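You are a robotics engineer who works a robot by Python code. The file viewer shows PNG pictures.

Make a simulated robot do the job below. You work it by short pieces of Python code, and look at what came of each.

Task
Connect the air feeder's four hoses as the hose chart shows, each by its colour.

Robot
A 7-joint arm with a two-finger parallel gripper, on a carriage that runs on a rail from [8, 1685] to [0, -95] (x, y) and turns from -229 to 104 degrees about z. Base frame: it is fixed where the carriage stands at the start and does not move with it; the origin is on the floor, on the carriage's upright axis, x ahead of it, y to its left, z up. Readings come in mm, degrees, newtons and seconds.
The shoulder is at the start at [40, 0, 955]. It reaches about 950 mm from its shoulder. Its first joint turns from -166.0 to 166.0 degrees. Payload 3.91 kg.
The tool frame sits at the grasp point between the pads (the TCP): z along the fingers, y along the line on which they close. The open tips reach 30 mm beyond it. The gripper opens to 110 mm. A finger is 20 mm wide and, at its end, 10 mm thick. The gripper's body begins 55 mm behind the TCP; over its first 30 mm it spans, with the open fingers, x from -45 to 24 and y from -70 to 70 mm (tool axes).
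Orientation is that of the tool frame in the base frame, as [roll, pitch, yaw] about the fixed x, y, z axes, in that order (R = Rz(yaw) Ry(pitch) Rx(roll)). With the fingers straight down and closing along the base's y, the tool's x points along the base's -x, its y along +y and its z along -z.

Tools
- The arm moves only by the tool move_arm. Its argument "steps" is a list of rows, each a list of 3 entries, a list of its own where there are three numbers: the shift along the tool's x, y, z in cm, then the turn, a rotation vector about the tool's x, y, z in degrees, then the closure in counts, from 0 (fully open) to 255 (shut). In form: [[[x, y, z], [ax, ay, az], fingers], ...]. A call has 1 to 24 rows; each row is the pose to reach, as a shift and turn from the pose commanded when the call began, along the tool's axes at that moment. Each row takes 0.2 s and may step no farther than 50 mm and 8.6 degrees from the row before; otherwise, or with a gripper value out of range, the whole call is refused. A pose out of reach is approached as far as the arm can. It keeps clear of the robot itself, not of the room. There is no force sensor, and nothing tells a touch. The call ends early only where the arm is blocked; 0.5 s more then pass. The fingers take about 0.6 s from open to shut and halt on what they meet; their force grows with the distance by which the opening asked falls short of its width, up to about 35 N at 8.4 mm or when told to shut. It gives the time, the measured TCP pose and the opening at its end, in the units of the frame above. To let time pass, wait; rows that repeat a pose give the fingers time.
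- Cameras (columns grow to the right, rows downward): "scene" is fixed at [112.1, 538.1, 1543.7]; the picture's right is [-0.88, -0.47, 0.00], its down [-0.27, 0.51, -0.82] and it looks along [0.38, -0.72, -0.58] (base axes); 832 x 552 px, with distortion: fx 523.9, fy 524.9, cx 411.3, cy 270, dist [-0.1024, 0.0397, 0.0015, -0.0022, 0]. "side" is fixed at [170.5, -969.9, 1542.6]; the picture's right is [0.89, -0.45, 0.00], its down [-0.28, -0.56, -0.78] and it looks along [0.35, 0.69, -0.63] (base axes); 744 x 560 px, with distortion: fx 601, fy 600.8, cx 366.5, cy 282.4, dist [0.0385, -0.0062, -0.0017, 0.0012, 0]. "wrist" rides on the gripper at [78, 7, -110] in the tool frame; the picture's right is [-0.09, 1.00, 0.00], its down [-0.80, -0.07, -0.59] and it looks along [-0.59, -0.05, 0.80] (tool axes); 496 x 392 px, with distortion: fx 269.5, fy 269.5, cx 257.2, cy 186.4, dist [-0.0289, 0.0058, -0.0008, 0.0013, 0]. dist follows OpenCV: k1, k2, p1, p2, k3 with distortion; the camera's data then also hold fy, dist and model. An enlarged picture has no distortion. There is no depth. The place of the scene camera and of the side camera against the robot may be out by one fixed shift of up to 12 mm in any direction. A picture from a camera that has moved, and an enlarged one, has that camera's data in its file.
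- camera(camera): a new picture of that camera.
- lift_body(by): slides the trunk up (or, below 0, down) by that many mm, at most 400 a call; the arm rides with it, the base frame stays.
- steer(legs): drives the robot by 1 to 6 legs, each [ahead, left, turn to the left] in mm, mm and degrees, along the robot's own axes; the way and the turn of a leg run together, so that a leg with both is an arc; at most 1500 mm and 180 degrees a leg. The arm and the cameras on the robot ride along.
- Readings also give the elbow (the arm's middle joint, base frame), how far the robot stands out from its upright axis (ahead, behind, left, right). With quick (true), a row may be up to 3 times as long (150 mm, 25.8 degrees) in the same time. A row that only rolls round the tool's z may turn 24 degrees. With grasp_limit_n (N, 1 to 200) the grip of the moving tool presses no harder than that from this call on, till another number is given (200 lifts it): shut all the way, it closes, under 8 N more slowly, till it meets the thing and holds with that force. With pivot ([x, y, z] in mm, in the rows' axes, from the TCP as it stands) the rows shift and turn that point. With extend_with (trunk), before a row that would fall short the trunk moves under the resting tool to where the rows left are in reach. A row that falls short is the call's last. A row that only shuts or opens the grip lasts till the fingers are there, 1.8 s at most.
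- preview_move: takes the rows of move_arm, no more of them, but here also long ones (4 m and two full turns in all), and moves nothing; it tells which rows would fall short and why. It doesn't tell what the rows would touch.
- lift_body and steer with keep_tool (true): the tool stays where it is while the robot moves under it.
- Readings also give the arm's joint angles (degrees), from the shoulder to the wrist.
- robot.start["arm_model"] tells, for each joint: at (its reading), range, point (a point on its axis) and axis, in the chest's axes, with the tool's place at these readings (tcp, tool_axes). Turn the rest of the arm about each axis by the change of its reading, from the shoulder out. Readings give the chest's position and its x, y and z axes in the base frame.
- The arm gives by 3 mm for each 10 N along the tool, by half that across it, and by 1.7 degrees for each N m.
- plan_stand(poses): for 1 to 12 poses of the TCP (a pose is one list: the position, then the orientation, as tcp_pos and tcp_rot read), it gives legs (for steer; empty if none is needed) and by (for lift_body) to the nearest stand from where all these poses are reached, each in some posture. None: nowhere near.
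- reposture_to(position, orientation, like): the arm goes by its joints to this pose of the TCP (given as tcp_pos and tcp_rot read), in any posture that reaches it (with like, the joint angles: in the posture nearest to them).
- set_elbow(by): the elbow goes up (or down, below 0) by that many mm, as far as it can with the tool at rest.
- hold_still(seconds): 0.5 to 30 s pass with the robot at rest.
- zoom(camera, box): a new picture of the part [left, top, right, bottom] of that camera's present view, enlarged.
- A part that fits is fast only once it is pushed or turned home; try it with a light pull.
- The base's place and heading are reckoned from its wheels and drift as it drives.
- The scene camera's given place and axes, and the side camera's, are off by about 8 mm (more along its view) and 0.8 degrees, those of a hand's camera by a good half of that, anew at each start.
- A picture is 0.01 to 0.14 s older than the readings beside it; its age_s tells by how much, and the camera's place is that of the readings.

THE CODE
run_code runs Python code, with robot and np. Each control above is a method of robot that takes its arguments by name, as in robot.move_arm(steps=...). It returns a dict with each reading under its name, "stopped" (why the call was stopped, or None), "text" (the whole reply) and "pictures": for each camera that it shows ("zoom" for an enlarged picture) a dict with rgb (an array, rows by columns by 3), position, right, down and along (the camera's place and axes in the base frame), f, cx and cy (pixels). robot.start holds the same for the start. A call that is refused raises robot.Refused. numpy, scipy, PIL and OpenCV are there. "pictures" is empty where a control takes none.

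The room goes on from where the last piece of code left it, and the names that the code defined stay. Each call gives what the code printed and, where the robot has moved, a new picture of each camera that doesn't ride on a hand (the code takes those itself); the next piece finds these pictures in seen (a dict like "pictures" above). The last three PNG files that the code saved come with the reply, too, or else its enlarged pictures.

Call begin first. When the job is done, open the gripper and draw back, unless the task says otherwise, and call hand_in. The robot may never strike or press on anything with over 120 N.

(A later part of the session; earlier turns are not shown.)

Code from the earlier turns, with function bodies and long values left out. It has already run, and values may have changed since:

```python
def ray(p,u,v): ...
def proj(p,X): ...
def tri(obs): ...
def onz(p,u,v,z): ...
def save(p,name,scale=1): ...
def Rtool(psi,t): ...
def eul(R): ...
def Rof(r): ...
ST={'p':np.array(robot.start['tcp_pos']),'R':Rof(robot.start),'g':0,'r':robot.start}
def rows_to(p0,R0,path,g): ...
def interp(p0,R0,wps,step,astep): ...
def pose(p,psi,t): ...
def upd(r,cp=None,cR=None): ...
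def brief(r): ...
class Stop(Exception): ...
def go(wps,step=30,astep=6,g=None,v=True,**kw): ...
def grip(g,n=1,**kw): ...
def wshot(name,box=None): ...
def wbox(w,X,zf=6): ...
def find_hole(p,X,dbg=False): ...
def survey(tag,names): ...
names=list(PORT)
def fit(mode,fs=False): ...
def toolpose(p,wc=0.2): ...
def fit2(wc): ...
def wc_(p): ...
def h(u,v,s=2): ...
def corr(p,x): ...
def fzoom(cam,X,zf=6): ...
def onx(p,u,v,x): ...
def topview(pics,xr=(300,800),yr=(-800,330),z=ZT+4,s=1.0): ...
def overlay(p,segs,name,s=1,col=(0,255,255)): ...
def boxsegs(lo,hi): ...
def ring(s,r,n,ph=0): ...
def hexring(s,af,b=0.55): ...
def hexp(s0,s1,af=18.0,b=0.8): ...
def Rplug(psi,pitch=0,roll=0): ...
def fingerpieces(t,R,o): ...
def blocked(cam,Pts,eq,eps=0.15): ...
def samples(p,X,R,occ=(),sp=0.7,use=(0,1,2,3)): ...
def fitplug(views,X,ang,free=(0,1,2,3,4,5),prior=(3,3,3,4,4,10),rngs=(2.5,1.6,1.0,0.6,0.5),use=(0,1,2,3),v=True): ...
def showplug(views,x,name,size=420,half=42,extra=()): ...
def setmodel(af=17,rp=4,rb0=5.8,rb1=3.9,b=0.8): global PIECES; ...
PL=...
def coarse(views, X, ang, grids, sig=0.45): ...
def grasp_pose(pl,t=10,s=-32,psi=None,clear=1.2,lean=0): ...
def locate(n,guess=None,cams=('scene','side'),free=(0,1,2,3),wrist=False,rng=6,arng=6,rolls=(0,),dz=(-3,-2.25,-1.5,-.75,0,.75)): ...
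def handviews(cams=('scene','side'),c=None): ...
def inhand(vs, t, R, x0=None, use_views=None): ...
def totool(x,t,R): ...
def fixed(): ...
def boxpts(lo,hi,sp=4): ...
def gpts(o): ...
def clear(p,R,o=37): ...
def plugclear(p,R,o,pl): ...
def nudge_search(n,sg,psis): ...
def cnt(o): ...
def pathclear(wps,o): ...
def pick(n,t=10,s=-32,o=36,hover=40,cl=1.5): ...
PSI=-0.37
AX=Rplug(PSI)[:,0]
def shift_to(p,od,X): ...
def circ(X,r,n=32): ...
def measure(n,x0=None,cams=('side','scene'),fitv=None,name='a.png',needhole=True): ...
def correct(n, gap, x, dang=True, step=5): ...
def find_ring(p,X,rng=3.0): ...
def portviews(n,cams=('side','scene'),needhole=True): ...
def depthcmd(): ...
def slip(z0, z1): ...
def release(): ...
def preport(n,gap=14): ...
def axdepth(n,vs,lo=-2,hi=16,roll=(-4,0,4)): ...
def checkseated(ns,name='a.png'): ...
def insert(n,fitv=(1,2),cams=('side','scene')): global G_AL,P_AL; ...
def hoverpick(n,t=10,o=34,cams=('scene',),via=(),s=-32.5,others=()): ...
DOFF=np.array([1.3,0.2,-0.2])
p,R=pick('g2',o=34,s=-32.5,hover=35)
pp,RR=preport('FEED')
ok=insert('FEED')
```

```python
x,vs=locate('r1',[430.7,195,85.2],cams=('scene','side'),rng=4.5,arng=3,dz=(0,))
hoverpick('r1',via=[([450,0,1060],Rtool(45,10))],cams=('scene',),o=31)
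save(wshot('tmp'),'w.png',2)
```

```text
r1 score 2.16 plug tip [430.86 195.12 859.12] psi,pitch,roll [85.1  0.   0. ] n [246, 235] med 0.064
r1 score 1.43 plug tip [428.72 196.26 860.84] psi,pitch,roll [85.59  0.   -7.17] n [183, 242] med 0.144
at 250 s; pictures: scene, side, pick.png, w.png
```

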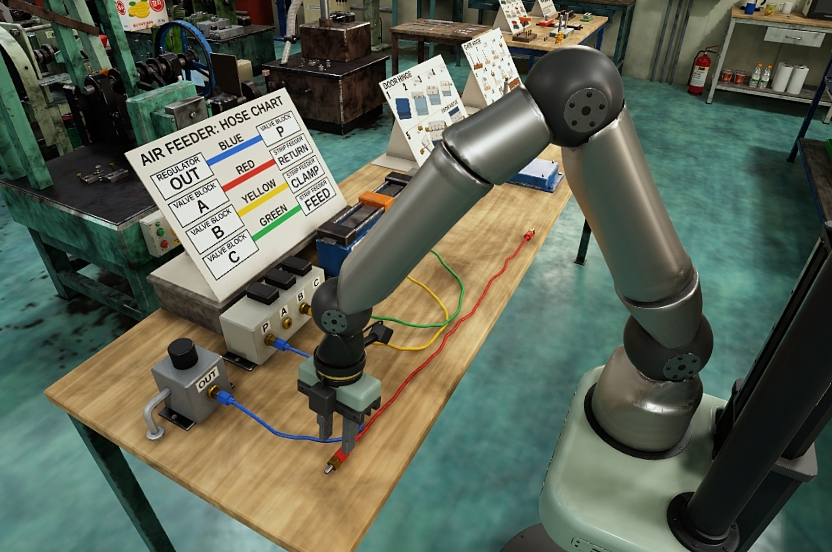

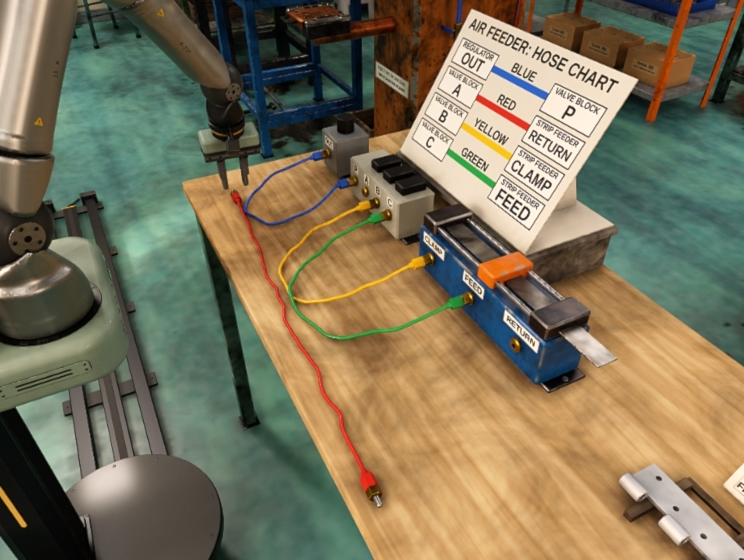

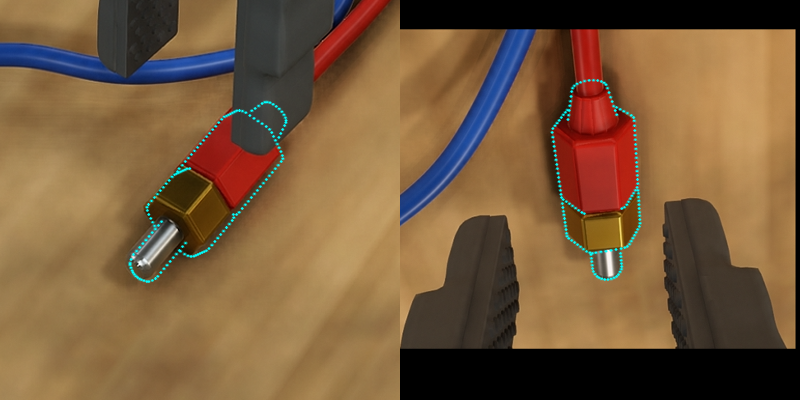

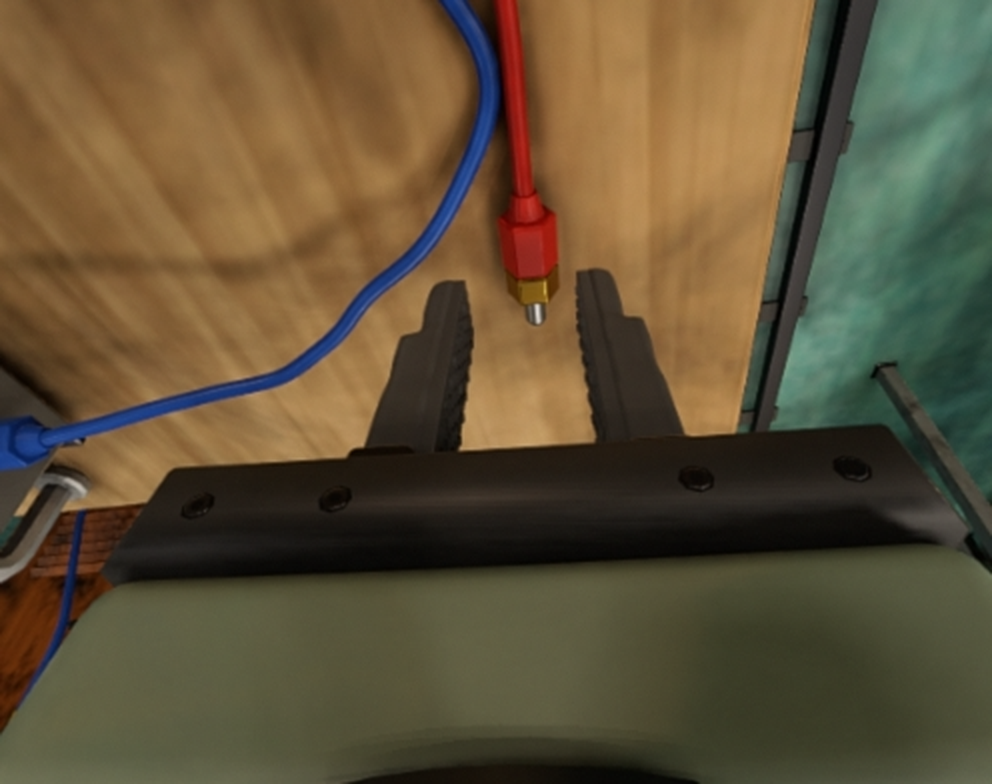

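```python
PL['r1']=[429.0,195.8,85.3]
p,R=pick('r1',o=31,s=-32.5,hover=35)
go([(p+[-8,0,15],R),(p+[-5,-10,75],R)],step=10,v=False)
go([([480,130,985],Rtool(80,10)),([540,70,985],Rtool(55,10)),([575,10,970],Rtool(20,10)),([580,-8,955],Rtool(PSI,10))],step=12,astep=4)
save(topview(fixed()),'top.png');save(wshot('tmp'),'w.png',2)
```

```text
clearance 173.7
t 252.0 tcp [426.1, 158.7, 883.7] [179.8, 9.7, -94.7] d [ 1.41 -0.27  0.09] [-0.28  0.22  0.03] open 31.2 J [-25.5, 29.0, 4.7, 118.6, 12.8, 27.8, -67.0] cz 1053.6 None
opening 18.4
t 261.3 tcp [580.8, -7.3, 955.0] [179.9, 10.0, 179.9] d [0.8 0.7 0. ] [ 0.1  -0.    0.29] open 18.4 J [-27.5, 31.3, -23.2, 102.3, 16.5, 39.6, -3.5] cz 1055.3 None
at 261 s; pictures: scene, side, top.png, w.png
```

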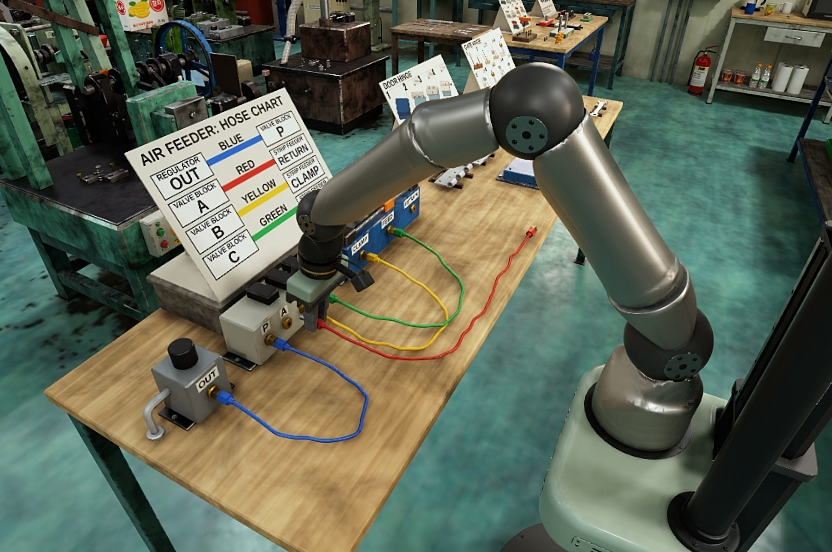

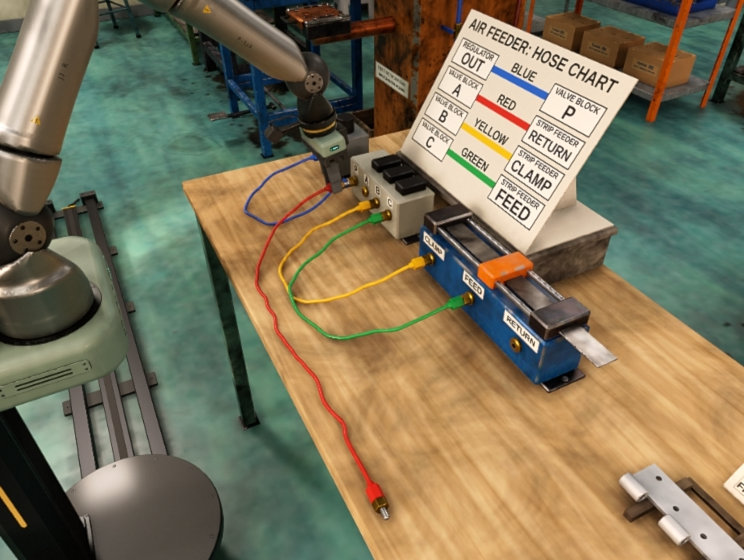

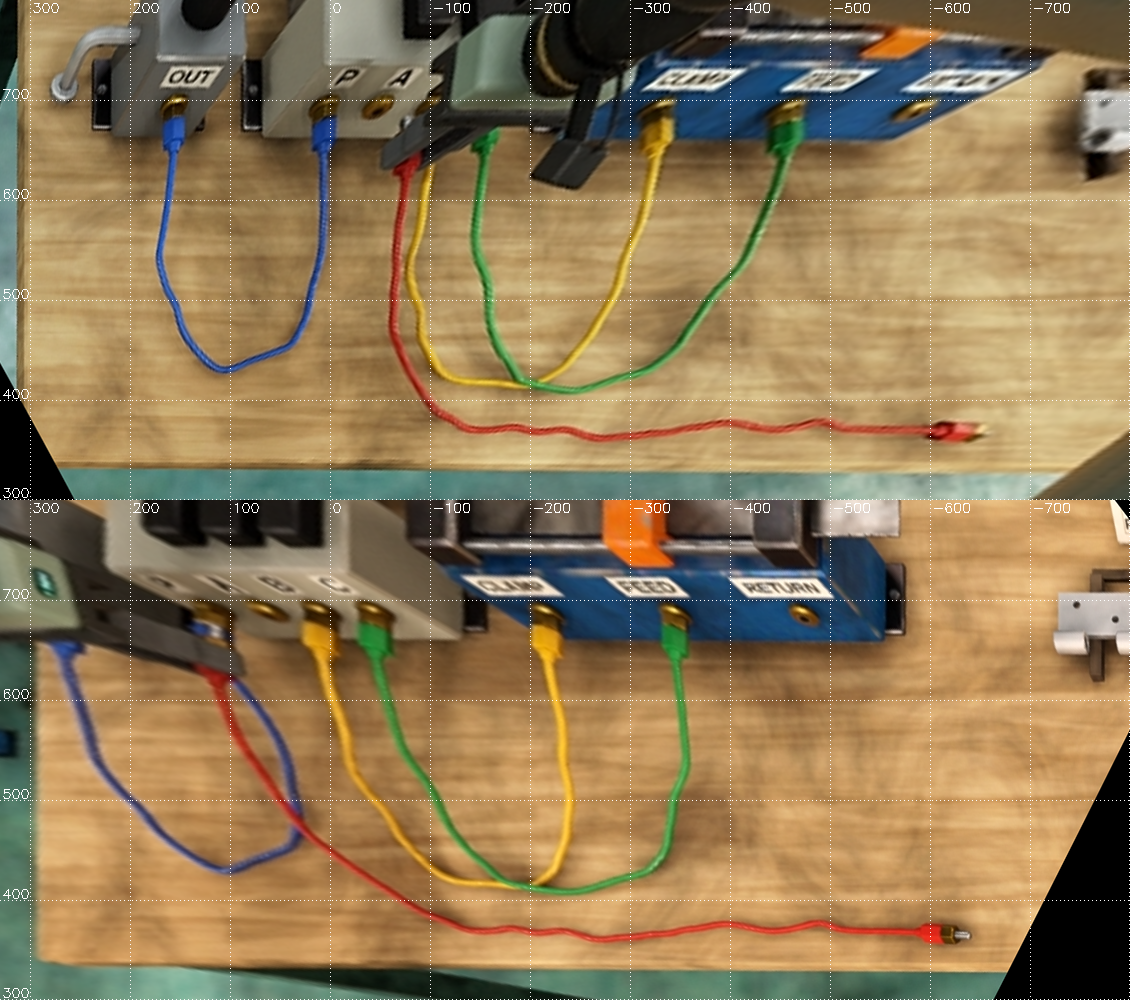

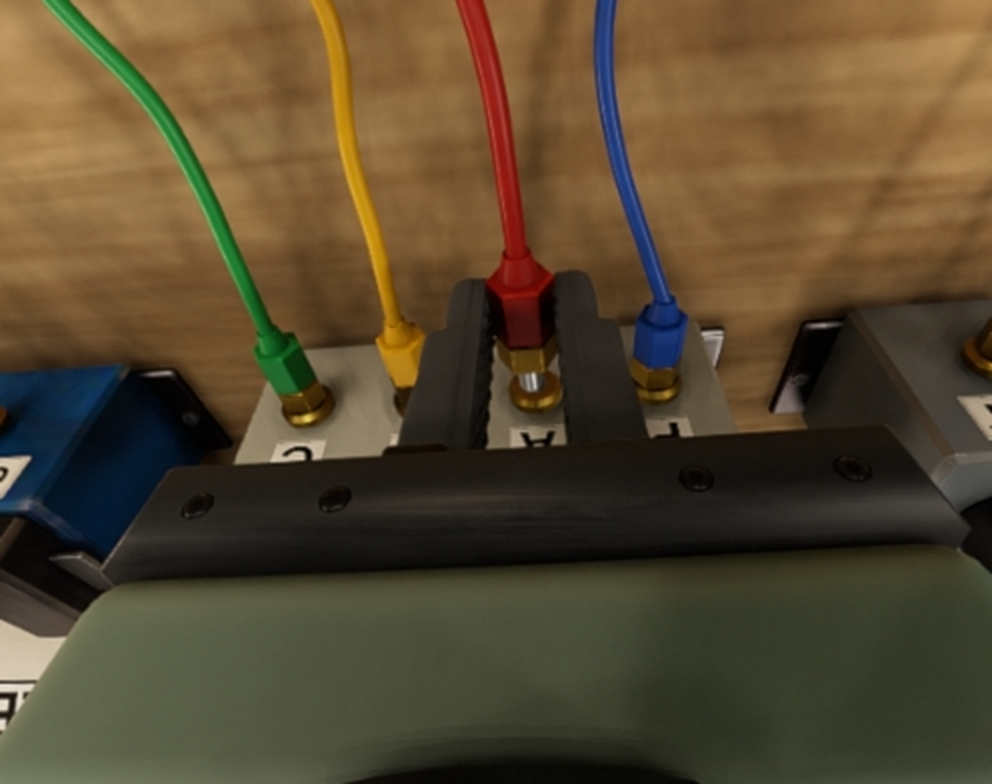

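```python
pp,RR=preport('A');go([(pp+[-5,0,8],RR),(pp,RR)],step=8)
ST['hand']=None;x,rel=measure('A')
```

```text
t 263.0 tcp [598.6, -7.9, 924.5] [180.0, 10.0, 180.0] d [ 0.65  0.51 -0.32] [0.   0.   0.37] open 18.4 J [-25.3, 36.1, -21.5, 99.5, 18.1, 37.7, -4.8] cz 1055.3 None
wrist shift [0.07 0.34 0.07] ring score 2.0
score 2.163381684493984
plug tip [637.87  -8.44 899.8 ] psi,pitch,roll [ 0.3  -0.36  1.39] n [133, 145, 94] med 0.131
REL tip (along,left,up) [-12.63   0.02  -0.69] angles 0.6739330879326542 -0.3606543098473723 in tool [-34.23  -0.41  31.44] [-56.37   0.53  10.29]
at 263 s; pictures: scene, side, a.png
```

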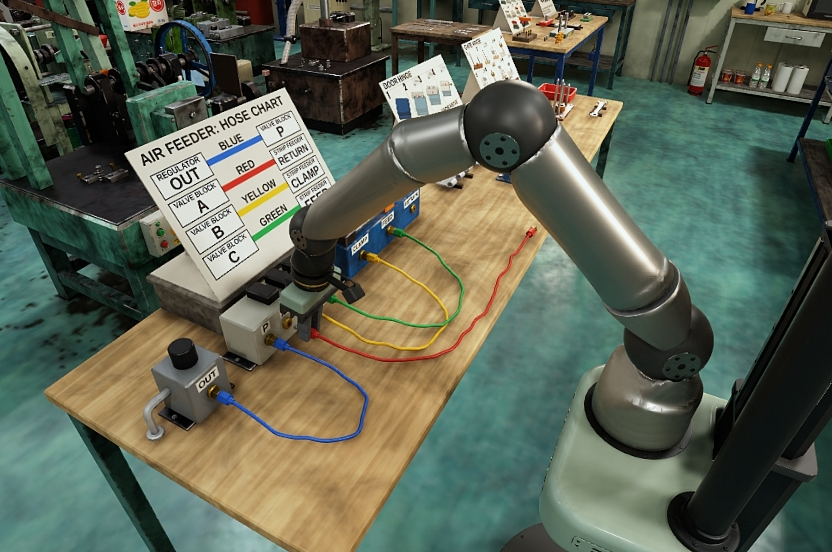

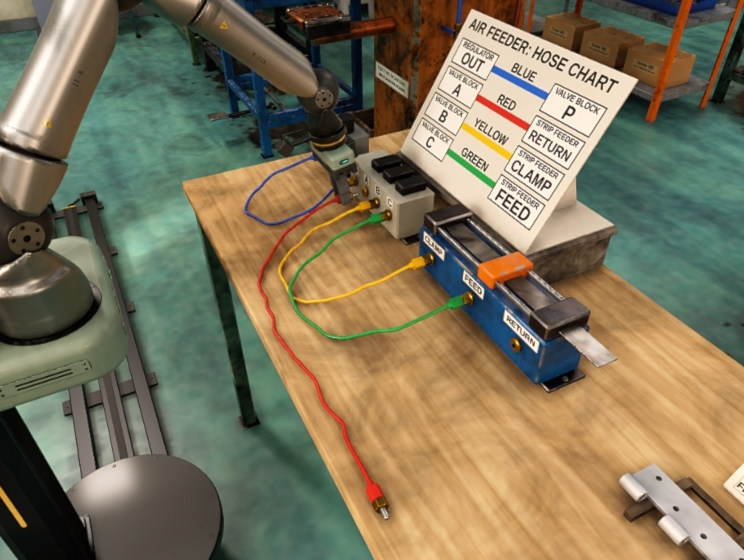

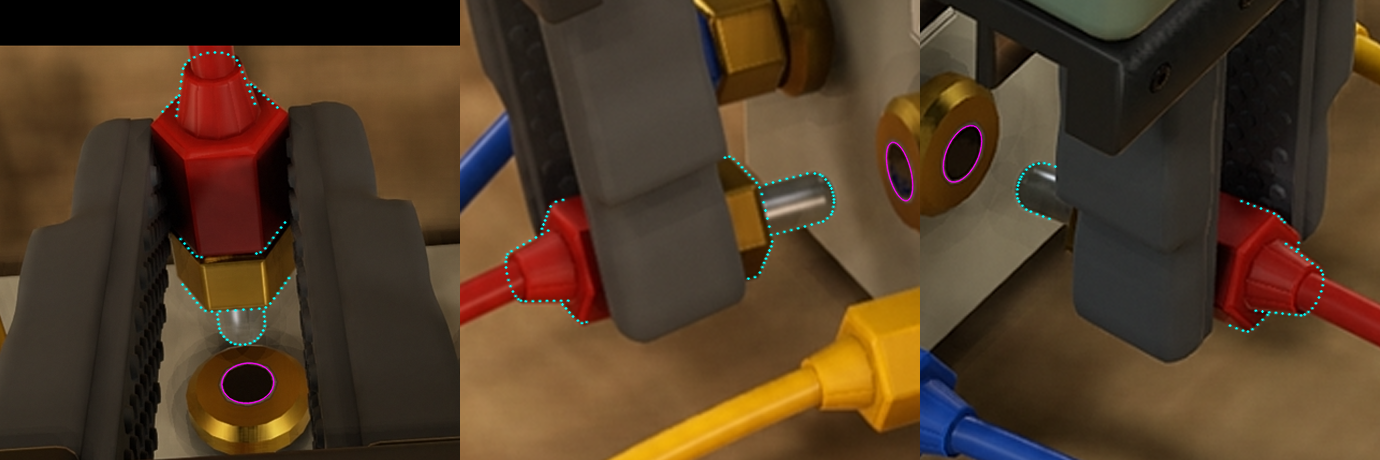

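```python
ok=insert('A');print(ok)
if ok:
    release()
    go([([450,-250,1080],Rtool(0,10))],step=40)
    save(topview(fixed()),'top.png')
```

```text
move [ 3.63 -0.04  0.69] clear 33.8
t 263.5 tcp [602.4, -9.4, 925.7] [180.0, 9.9, 179.4] d [ 0.81 -0.95  0.19] [ 0.    0.1  -0.23] open 18.4 J [-25.2, 36.5, -21.6, 98.6, 18.1, 38.3, -4.3] cz 1055.3 None
wrist shift [-0.16 -0.17 -0.18] ring score 1.85
plug tip [641.02  -9.34 900.7 ] psi,pitch,roll [ 0.06 -0.22  0.51] n [135, 147, 94] med 0.064
REL tip (along,left,up) [-9.48 -0.86  0.21] angles 0.4278678132763782 -0.22135426527531574 in tool [-33.92  -0.02  30.92] [-56.4    0.54  10.1 ]
cmd 5.0 depth 4.09 score 2.04 tcp-cmd [-0.28 -1.22  0.6 ] slip 0 0 1.0
cmd 12.0 depth 8.61 score 2.03 tcp-cmd [-0.28  0.03  0.7 ] slip 0 0 0.99
cmd 20.0 depth 14.24 score 2.01 tcp-cmd [-4.98  0.18  0.6 ] slip 0 0 0.98
cmd 11.0 depth 14.37 score 2.11 tcp-cmd [4.42 0.22 0.1 ] slip 0 0 0.98
True
opening 32.3
t 274.7 tcp [451.0, -250.5, 1078.7] [179.8, 10.2, 180.0] d [ 1.  -0.5 -1.3] [ 0.2  -0.2   0.04] open 32.3 J [-8.4, 6.9, -33.4, 114.3, 10.6, 51.1, -30.6] cz 1054.6 None
at 275 s; pictures: scene, side, a.png, b.png, top.png
```

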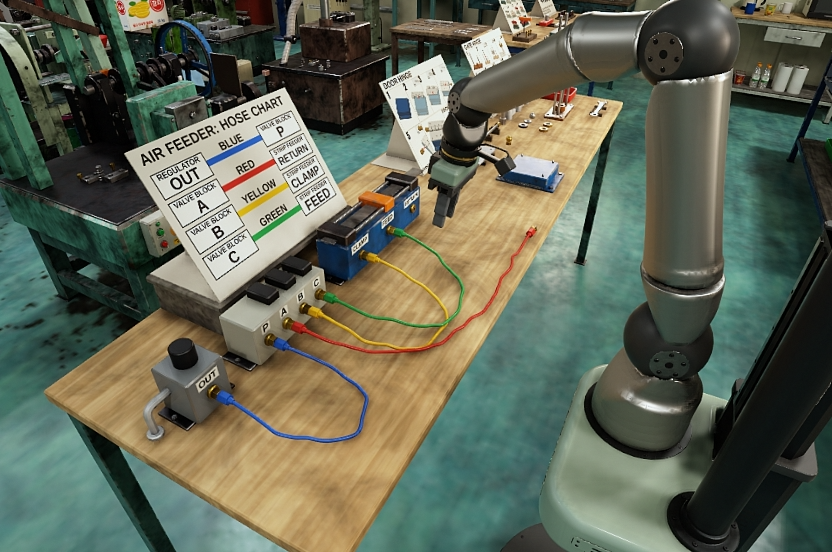

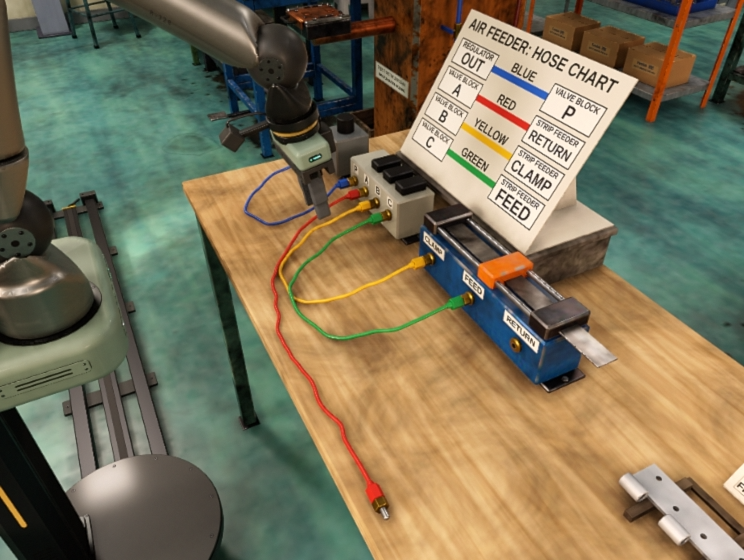

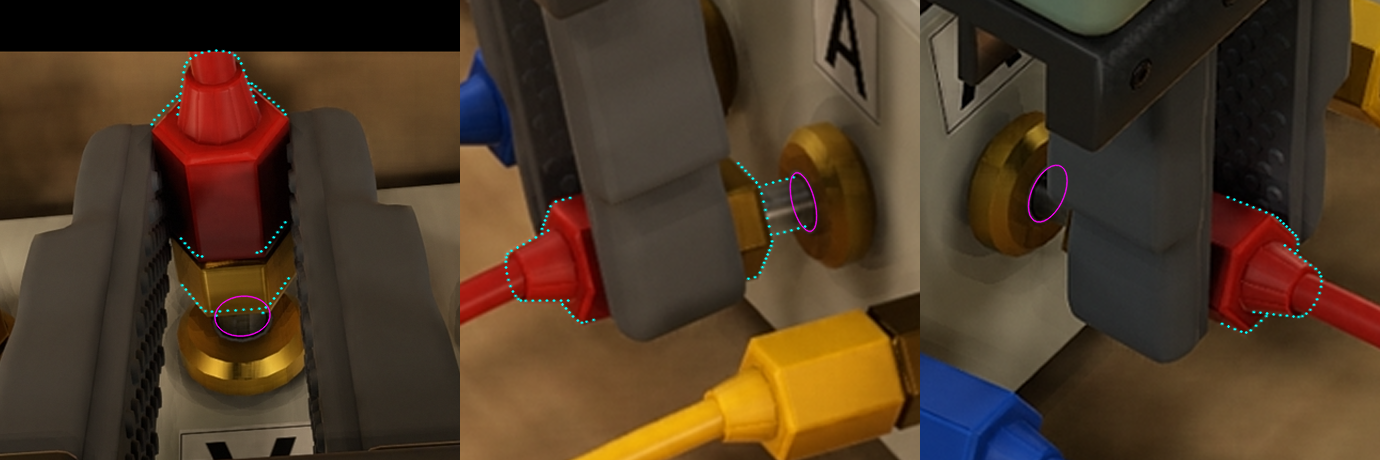

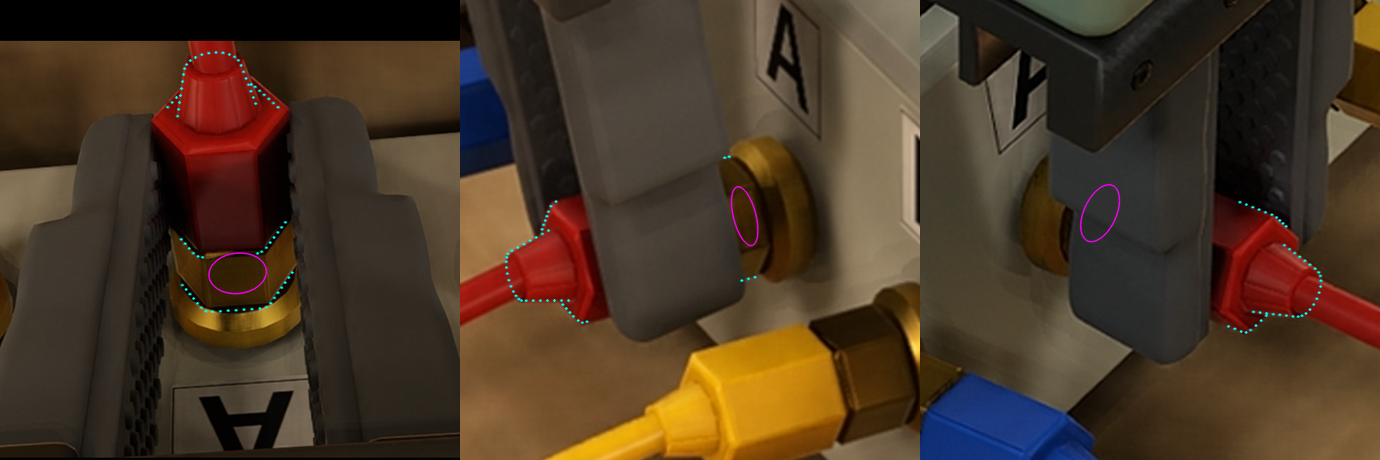

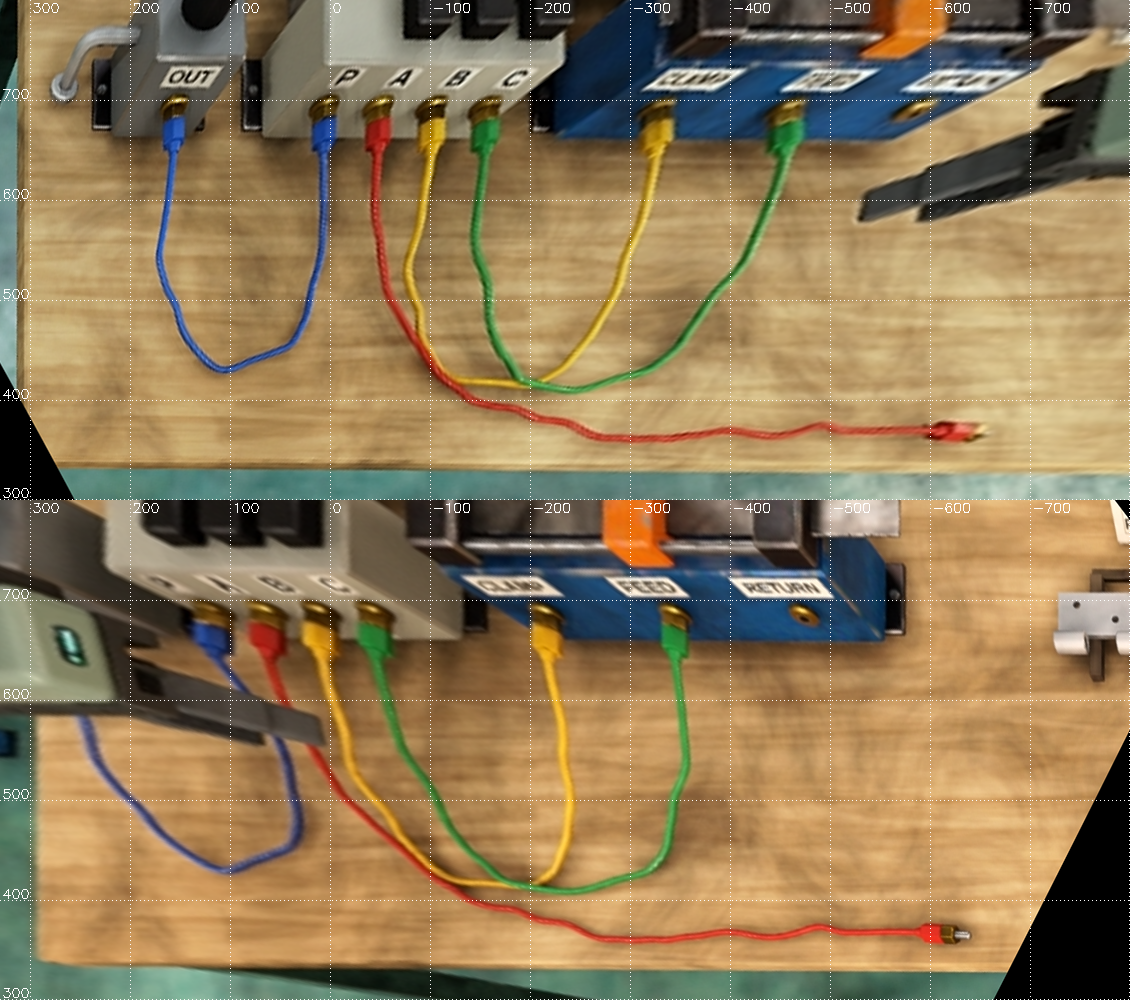

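```python
x,vs=locate('r2',[363,-645,-92],rolls=(-15,0,15,30),free=(0,1,2,3,5),rng=9,arng=9,dz=(0,1,2))
hoverpick('r2',via=[([400,-450,1050],Rtool(-45,10))],cams=('scene',))
p,R=pick('r2',o=34,s=-32.5,hover=35)
go([(p+[0,5,20],R),(p+[15,35,100],Rtool(-85,10))],step=10,v=False)
pp,RR=preport('RETURN')
go([([460,-555,1020],Rtool(-60,10)),([545,-525,1010],Rtool(-30,10)),([585,-510,970],Rtool(-5,10)),(pp+[-3,0,10],RR),(pp,RR)],step=12,astep=4)
ST['hand']=None;x,rel=measure('RETURN')
```

```text
r2 score 2.02 plug tip [ 363.25 -643.96  861.52] psi,pitch,roll [-93.65   0.    -0.96] n [226, 244] med 0.074
r2 score 1.8 plug tip [ 363.24 -641.72  861.33] psi,pitch,roll [-93.66   0.    -1.81] n [210, 239] med 0.091
clearance 233.8
t 280.9 tcp [364.9, -606.0, 883.3] [180.0, 10.2, 86.3] d [ 0.62 -0.76 -0.31] [-0.2   0.01 -0.04] open 34.7 J [25.9, 52.9, -45.5, 89.7, 41.2, 46.1, 9.9] cz 1054.2 None
opening 18.6
t 290.6 tcp [595.0, -508.3, 924.3] [179.9, 10.1, 179.5] d [ 0.26 -0.23 -0.77] [ 0.1  -0.1  -0.11] open 18.6 J [26.4, 55.3, -24.1, 63.1, 30.6, 59.5, -53.6] cz 1055.7 None
wrist shift [-0.02  0.47 -0.04] ring score 2.0
score 2.1859113078695014
plug tip [ 634.18 -509.13  900.7 ] psi,pitch,roll [-0.63 -0.44  0.22] n [136, 86, 148] med 0.09
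REL tip (along,left,up) [-13.11  -1.02  -0.04] angles -0.25755886816396645 -0.43751282622846394 in tool [-34.07  -0.73  30.48] [-56.35  -0.18  10.41]
at 291 s; pictures: scene, side, pick.png, a.png
```

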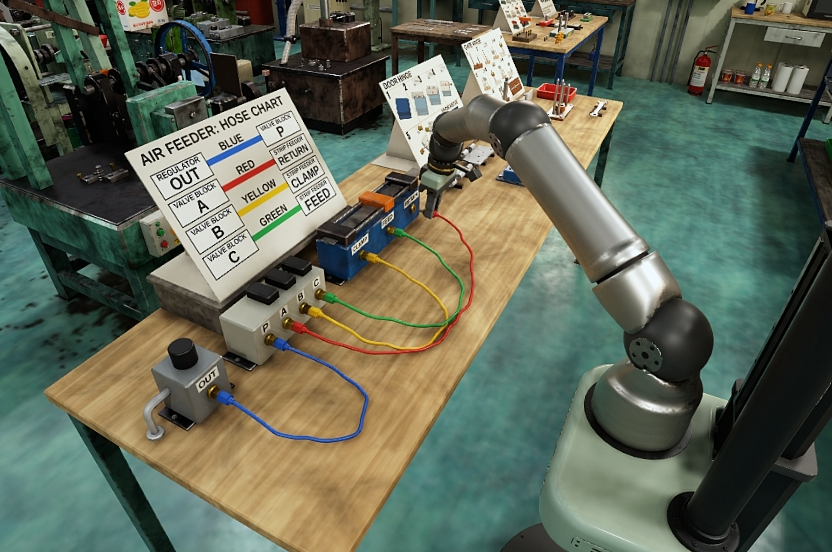

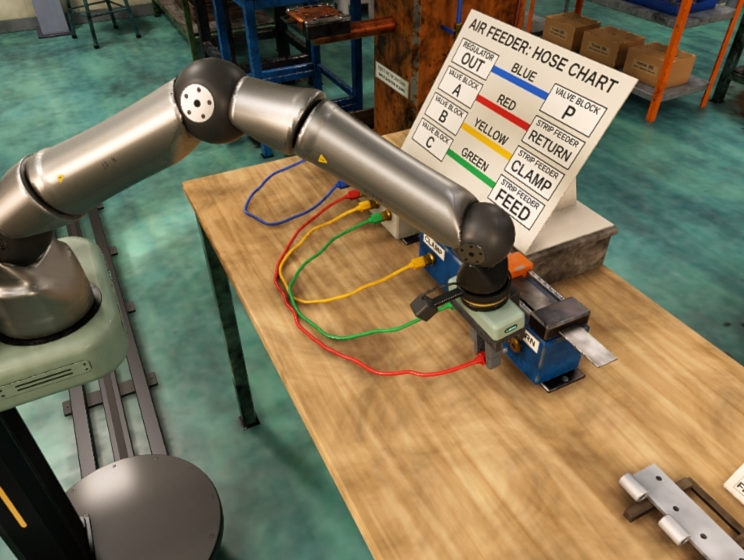

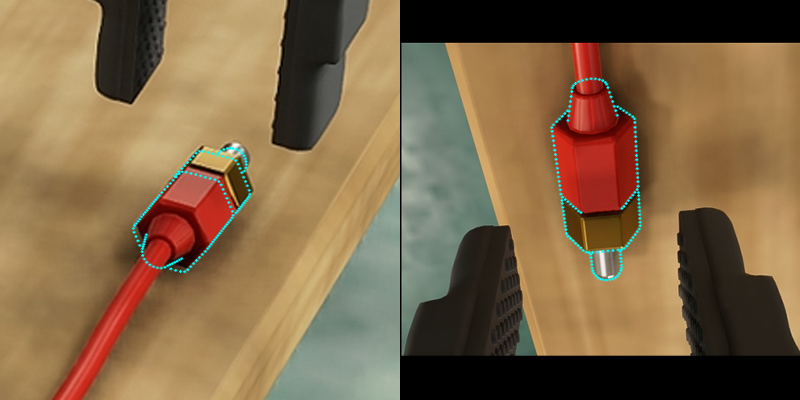

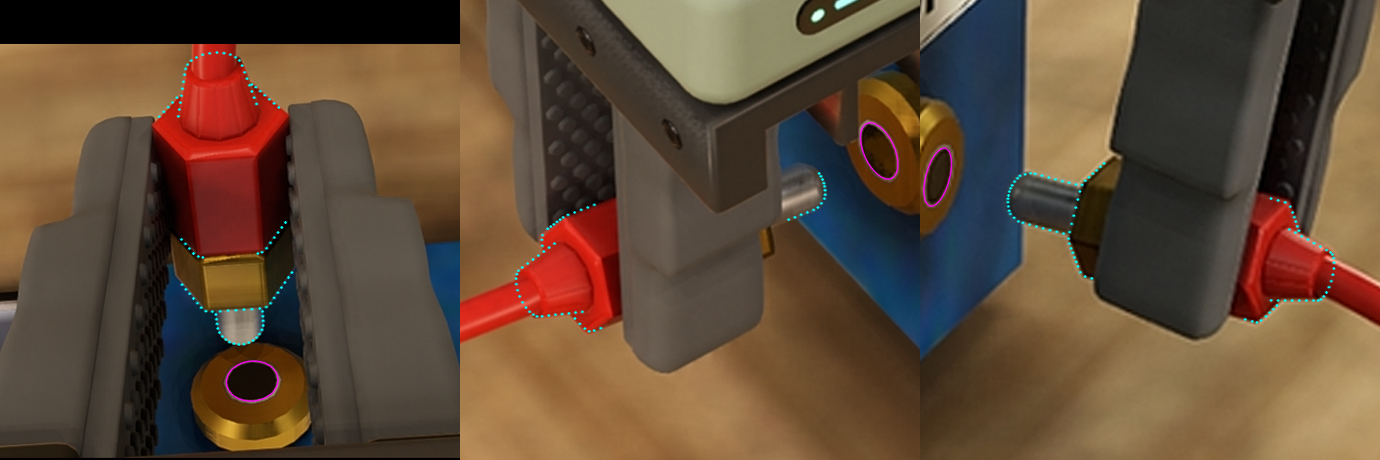

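```python
print(clear(ST['cp']+AX*29+DOFF,ST['cR'],34))
ok=insert('RETURN');print(ok)
if ok:
    release()
    go([([450,-400,1100],Rtool(0,10)),([270,-400,1230],Rtool(0,0))],step=40,g=0)
    r=robot.hold_still(seconds=3)
    checkseated(names,'c.png')
```

```text
(np.float64(9.0), np.float64(42.8))
move [4.11 0.99 0.04] clear 33.3
t 291.3 tcp [601.0, -507.2, 924.4] [179.9, 10.1, 179.5] d [ 2.14 -0.12 -0.7 ] [ 0.1  -0.1  -0.11] open 18.6 J [26.3, 55.9, -24.1, 62.0, 30.5, 60.0, -53.1] cz 1055.7 None
wrist shift [-0.63  0.11 -0.75] ring score 1.93
plug tip [ 638.1  -508.24  900.29] psi,pitch,roll [-0.7  -0.72  0.06] n [138, 89, 148] med 0.086
REL tip (along,left,up) [-9.19 -0.1  -0.45] angles -0.32769576729233685 -0.7192559614254054 in tool [-33.81  -0.72  30.15] [-56.29  -0.26  10.68]
cmd 5.0 depth 3.49 score 2.16 tcp-cmd [-0.35 -0.93 -0.66] slip 0 0 1.0
cmd 12.0 depth 8.28 score 2.11 tcp-cmd [-2.25 -2.69 -0.66] slip 0 0 0.98
cmd 20.0 depth 14.25 score 1.94 tcp-cmd [-3.95 -1.14 -0.56] slip 0 0 0.92
cmd 11.0 depth 14.31 score 2.15 tcp-cmd [ 4.25  0.   -0.16] slip 0 0 0.92
True
opening 32.5
t 303.7 tcp [272.4, -400.1, 1230.6] [179.9, 0.2, 180.0] d [ 2.4 -0.1  0.6] [ 0.1 -0.2  0. ] open 110.0 J [15.6, -2.8, -35.6, 98.3, -1.4, 83.8, -51.1] cz 1055.5 None
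OUT depth 14.49 roll -0.7 score 2.32
P depth 14.15 roll 2.1 score 2.32
A depth 14.28 roll 1.1 score 2.26
B depth 14.43 roll 0.6 score 2.2
C depth 14.33 roll -0.1 score 2.29
CLAMP depth 14.33 roll 0.1 score 2.25
FEED depth 14.35 roll 0.7 score 2.19
RETURN depth 14.46 roll 11.4 score 2.25
at 307 s; pictures: scene, side, a.png, b.png, c.png
```

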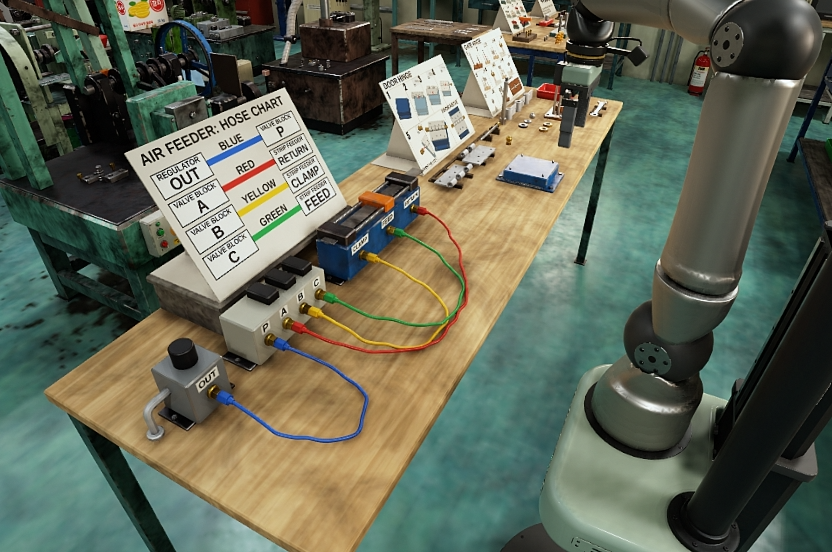

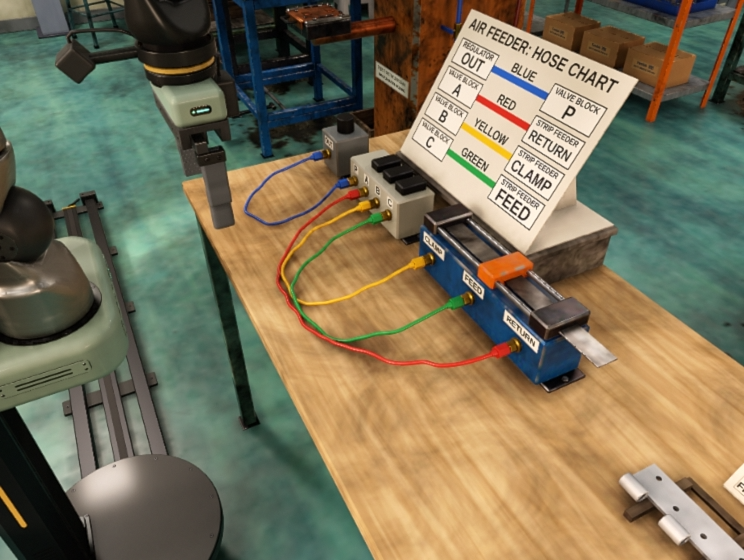

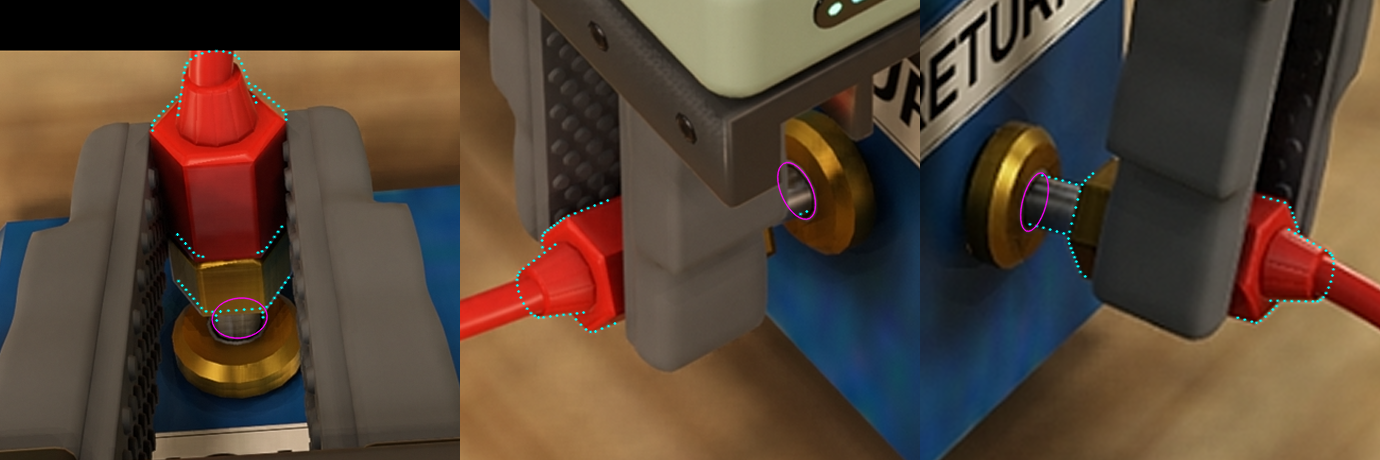

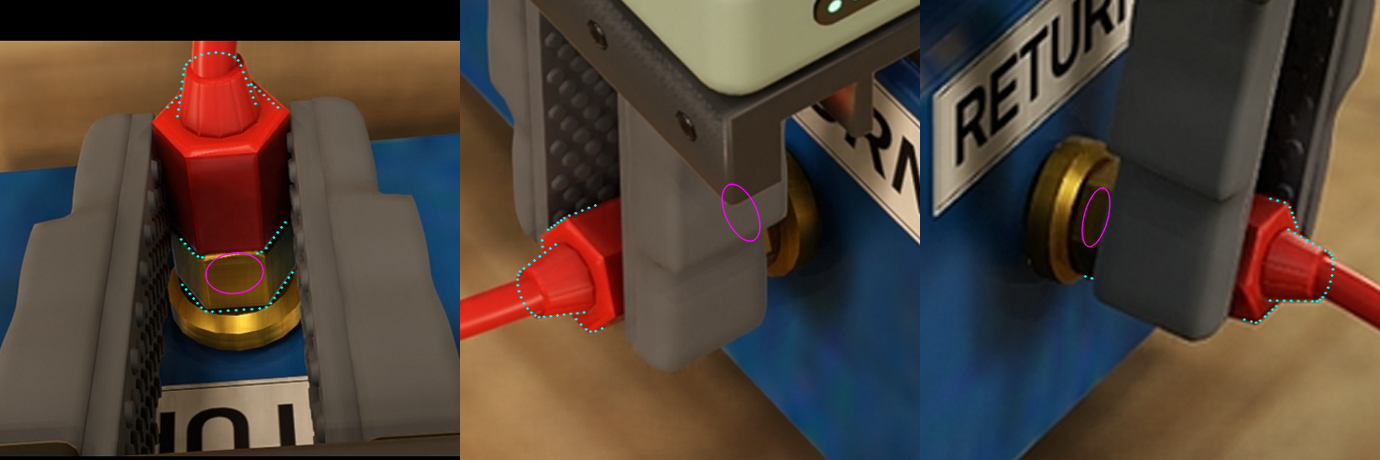

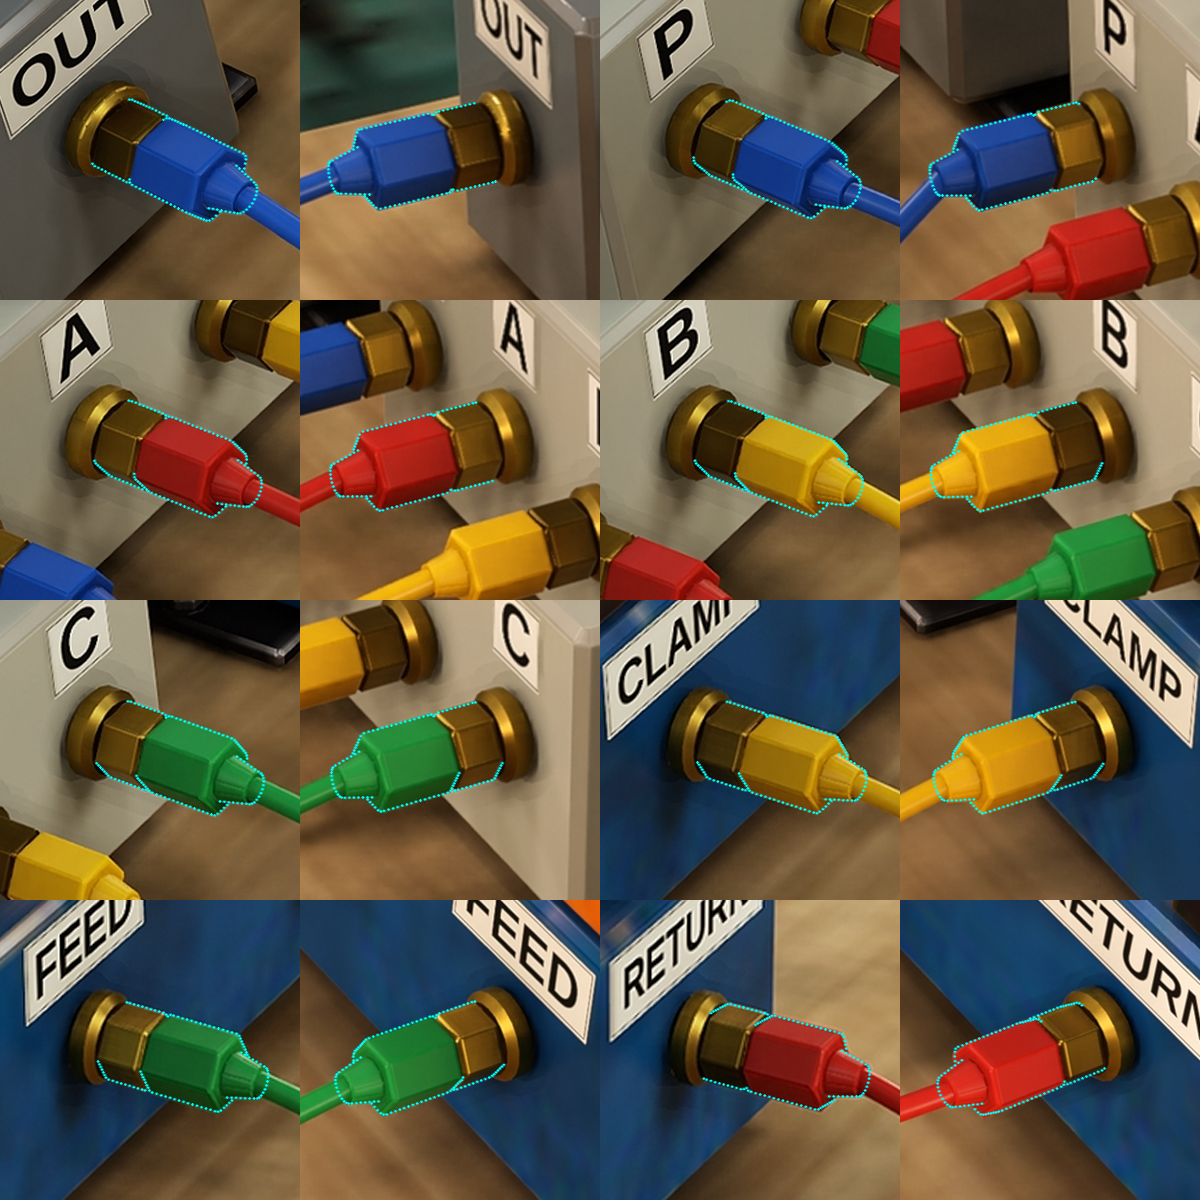

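Request:
hand_in()

```text
Handed in.
```

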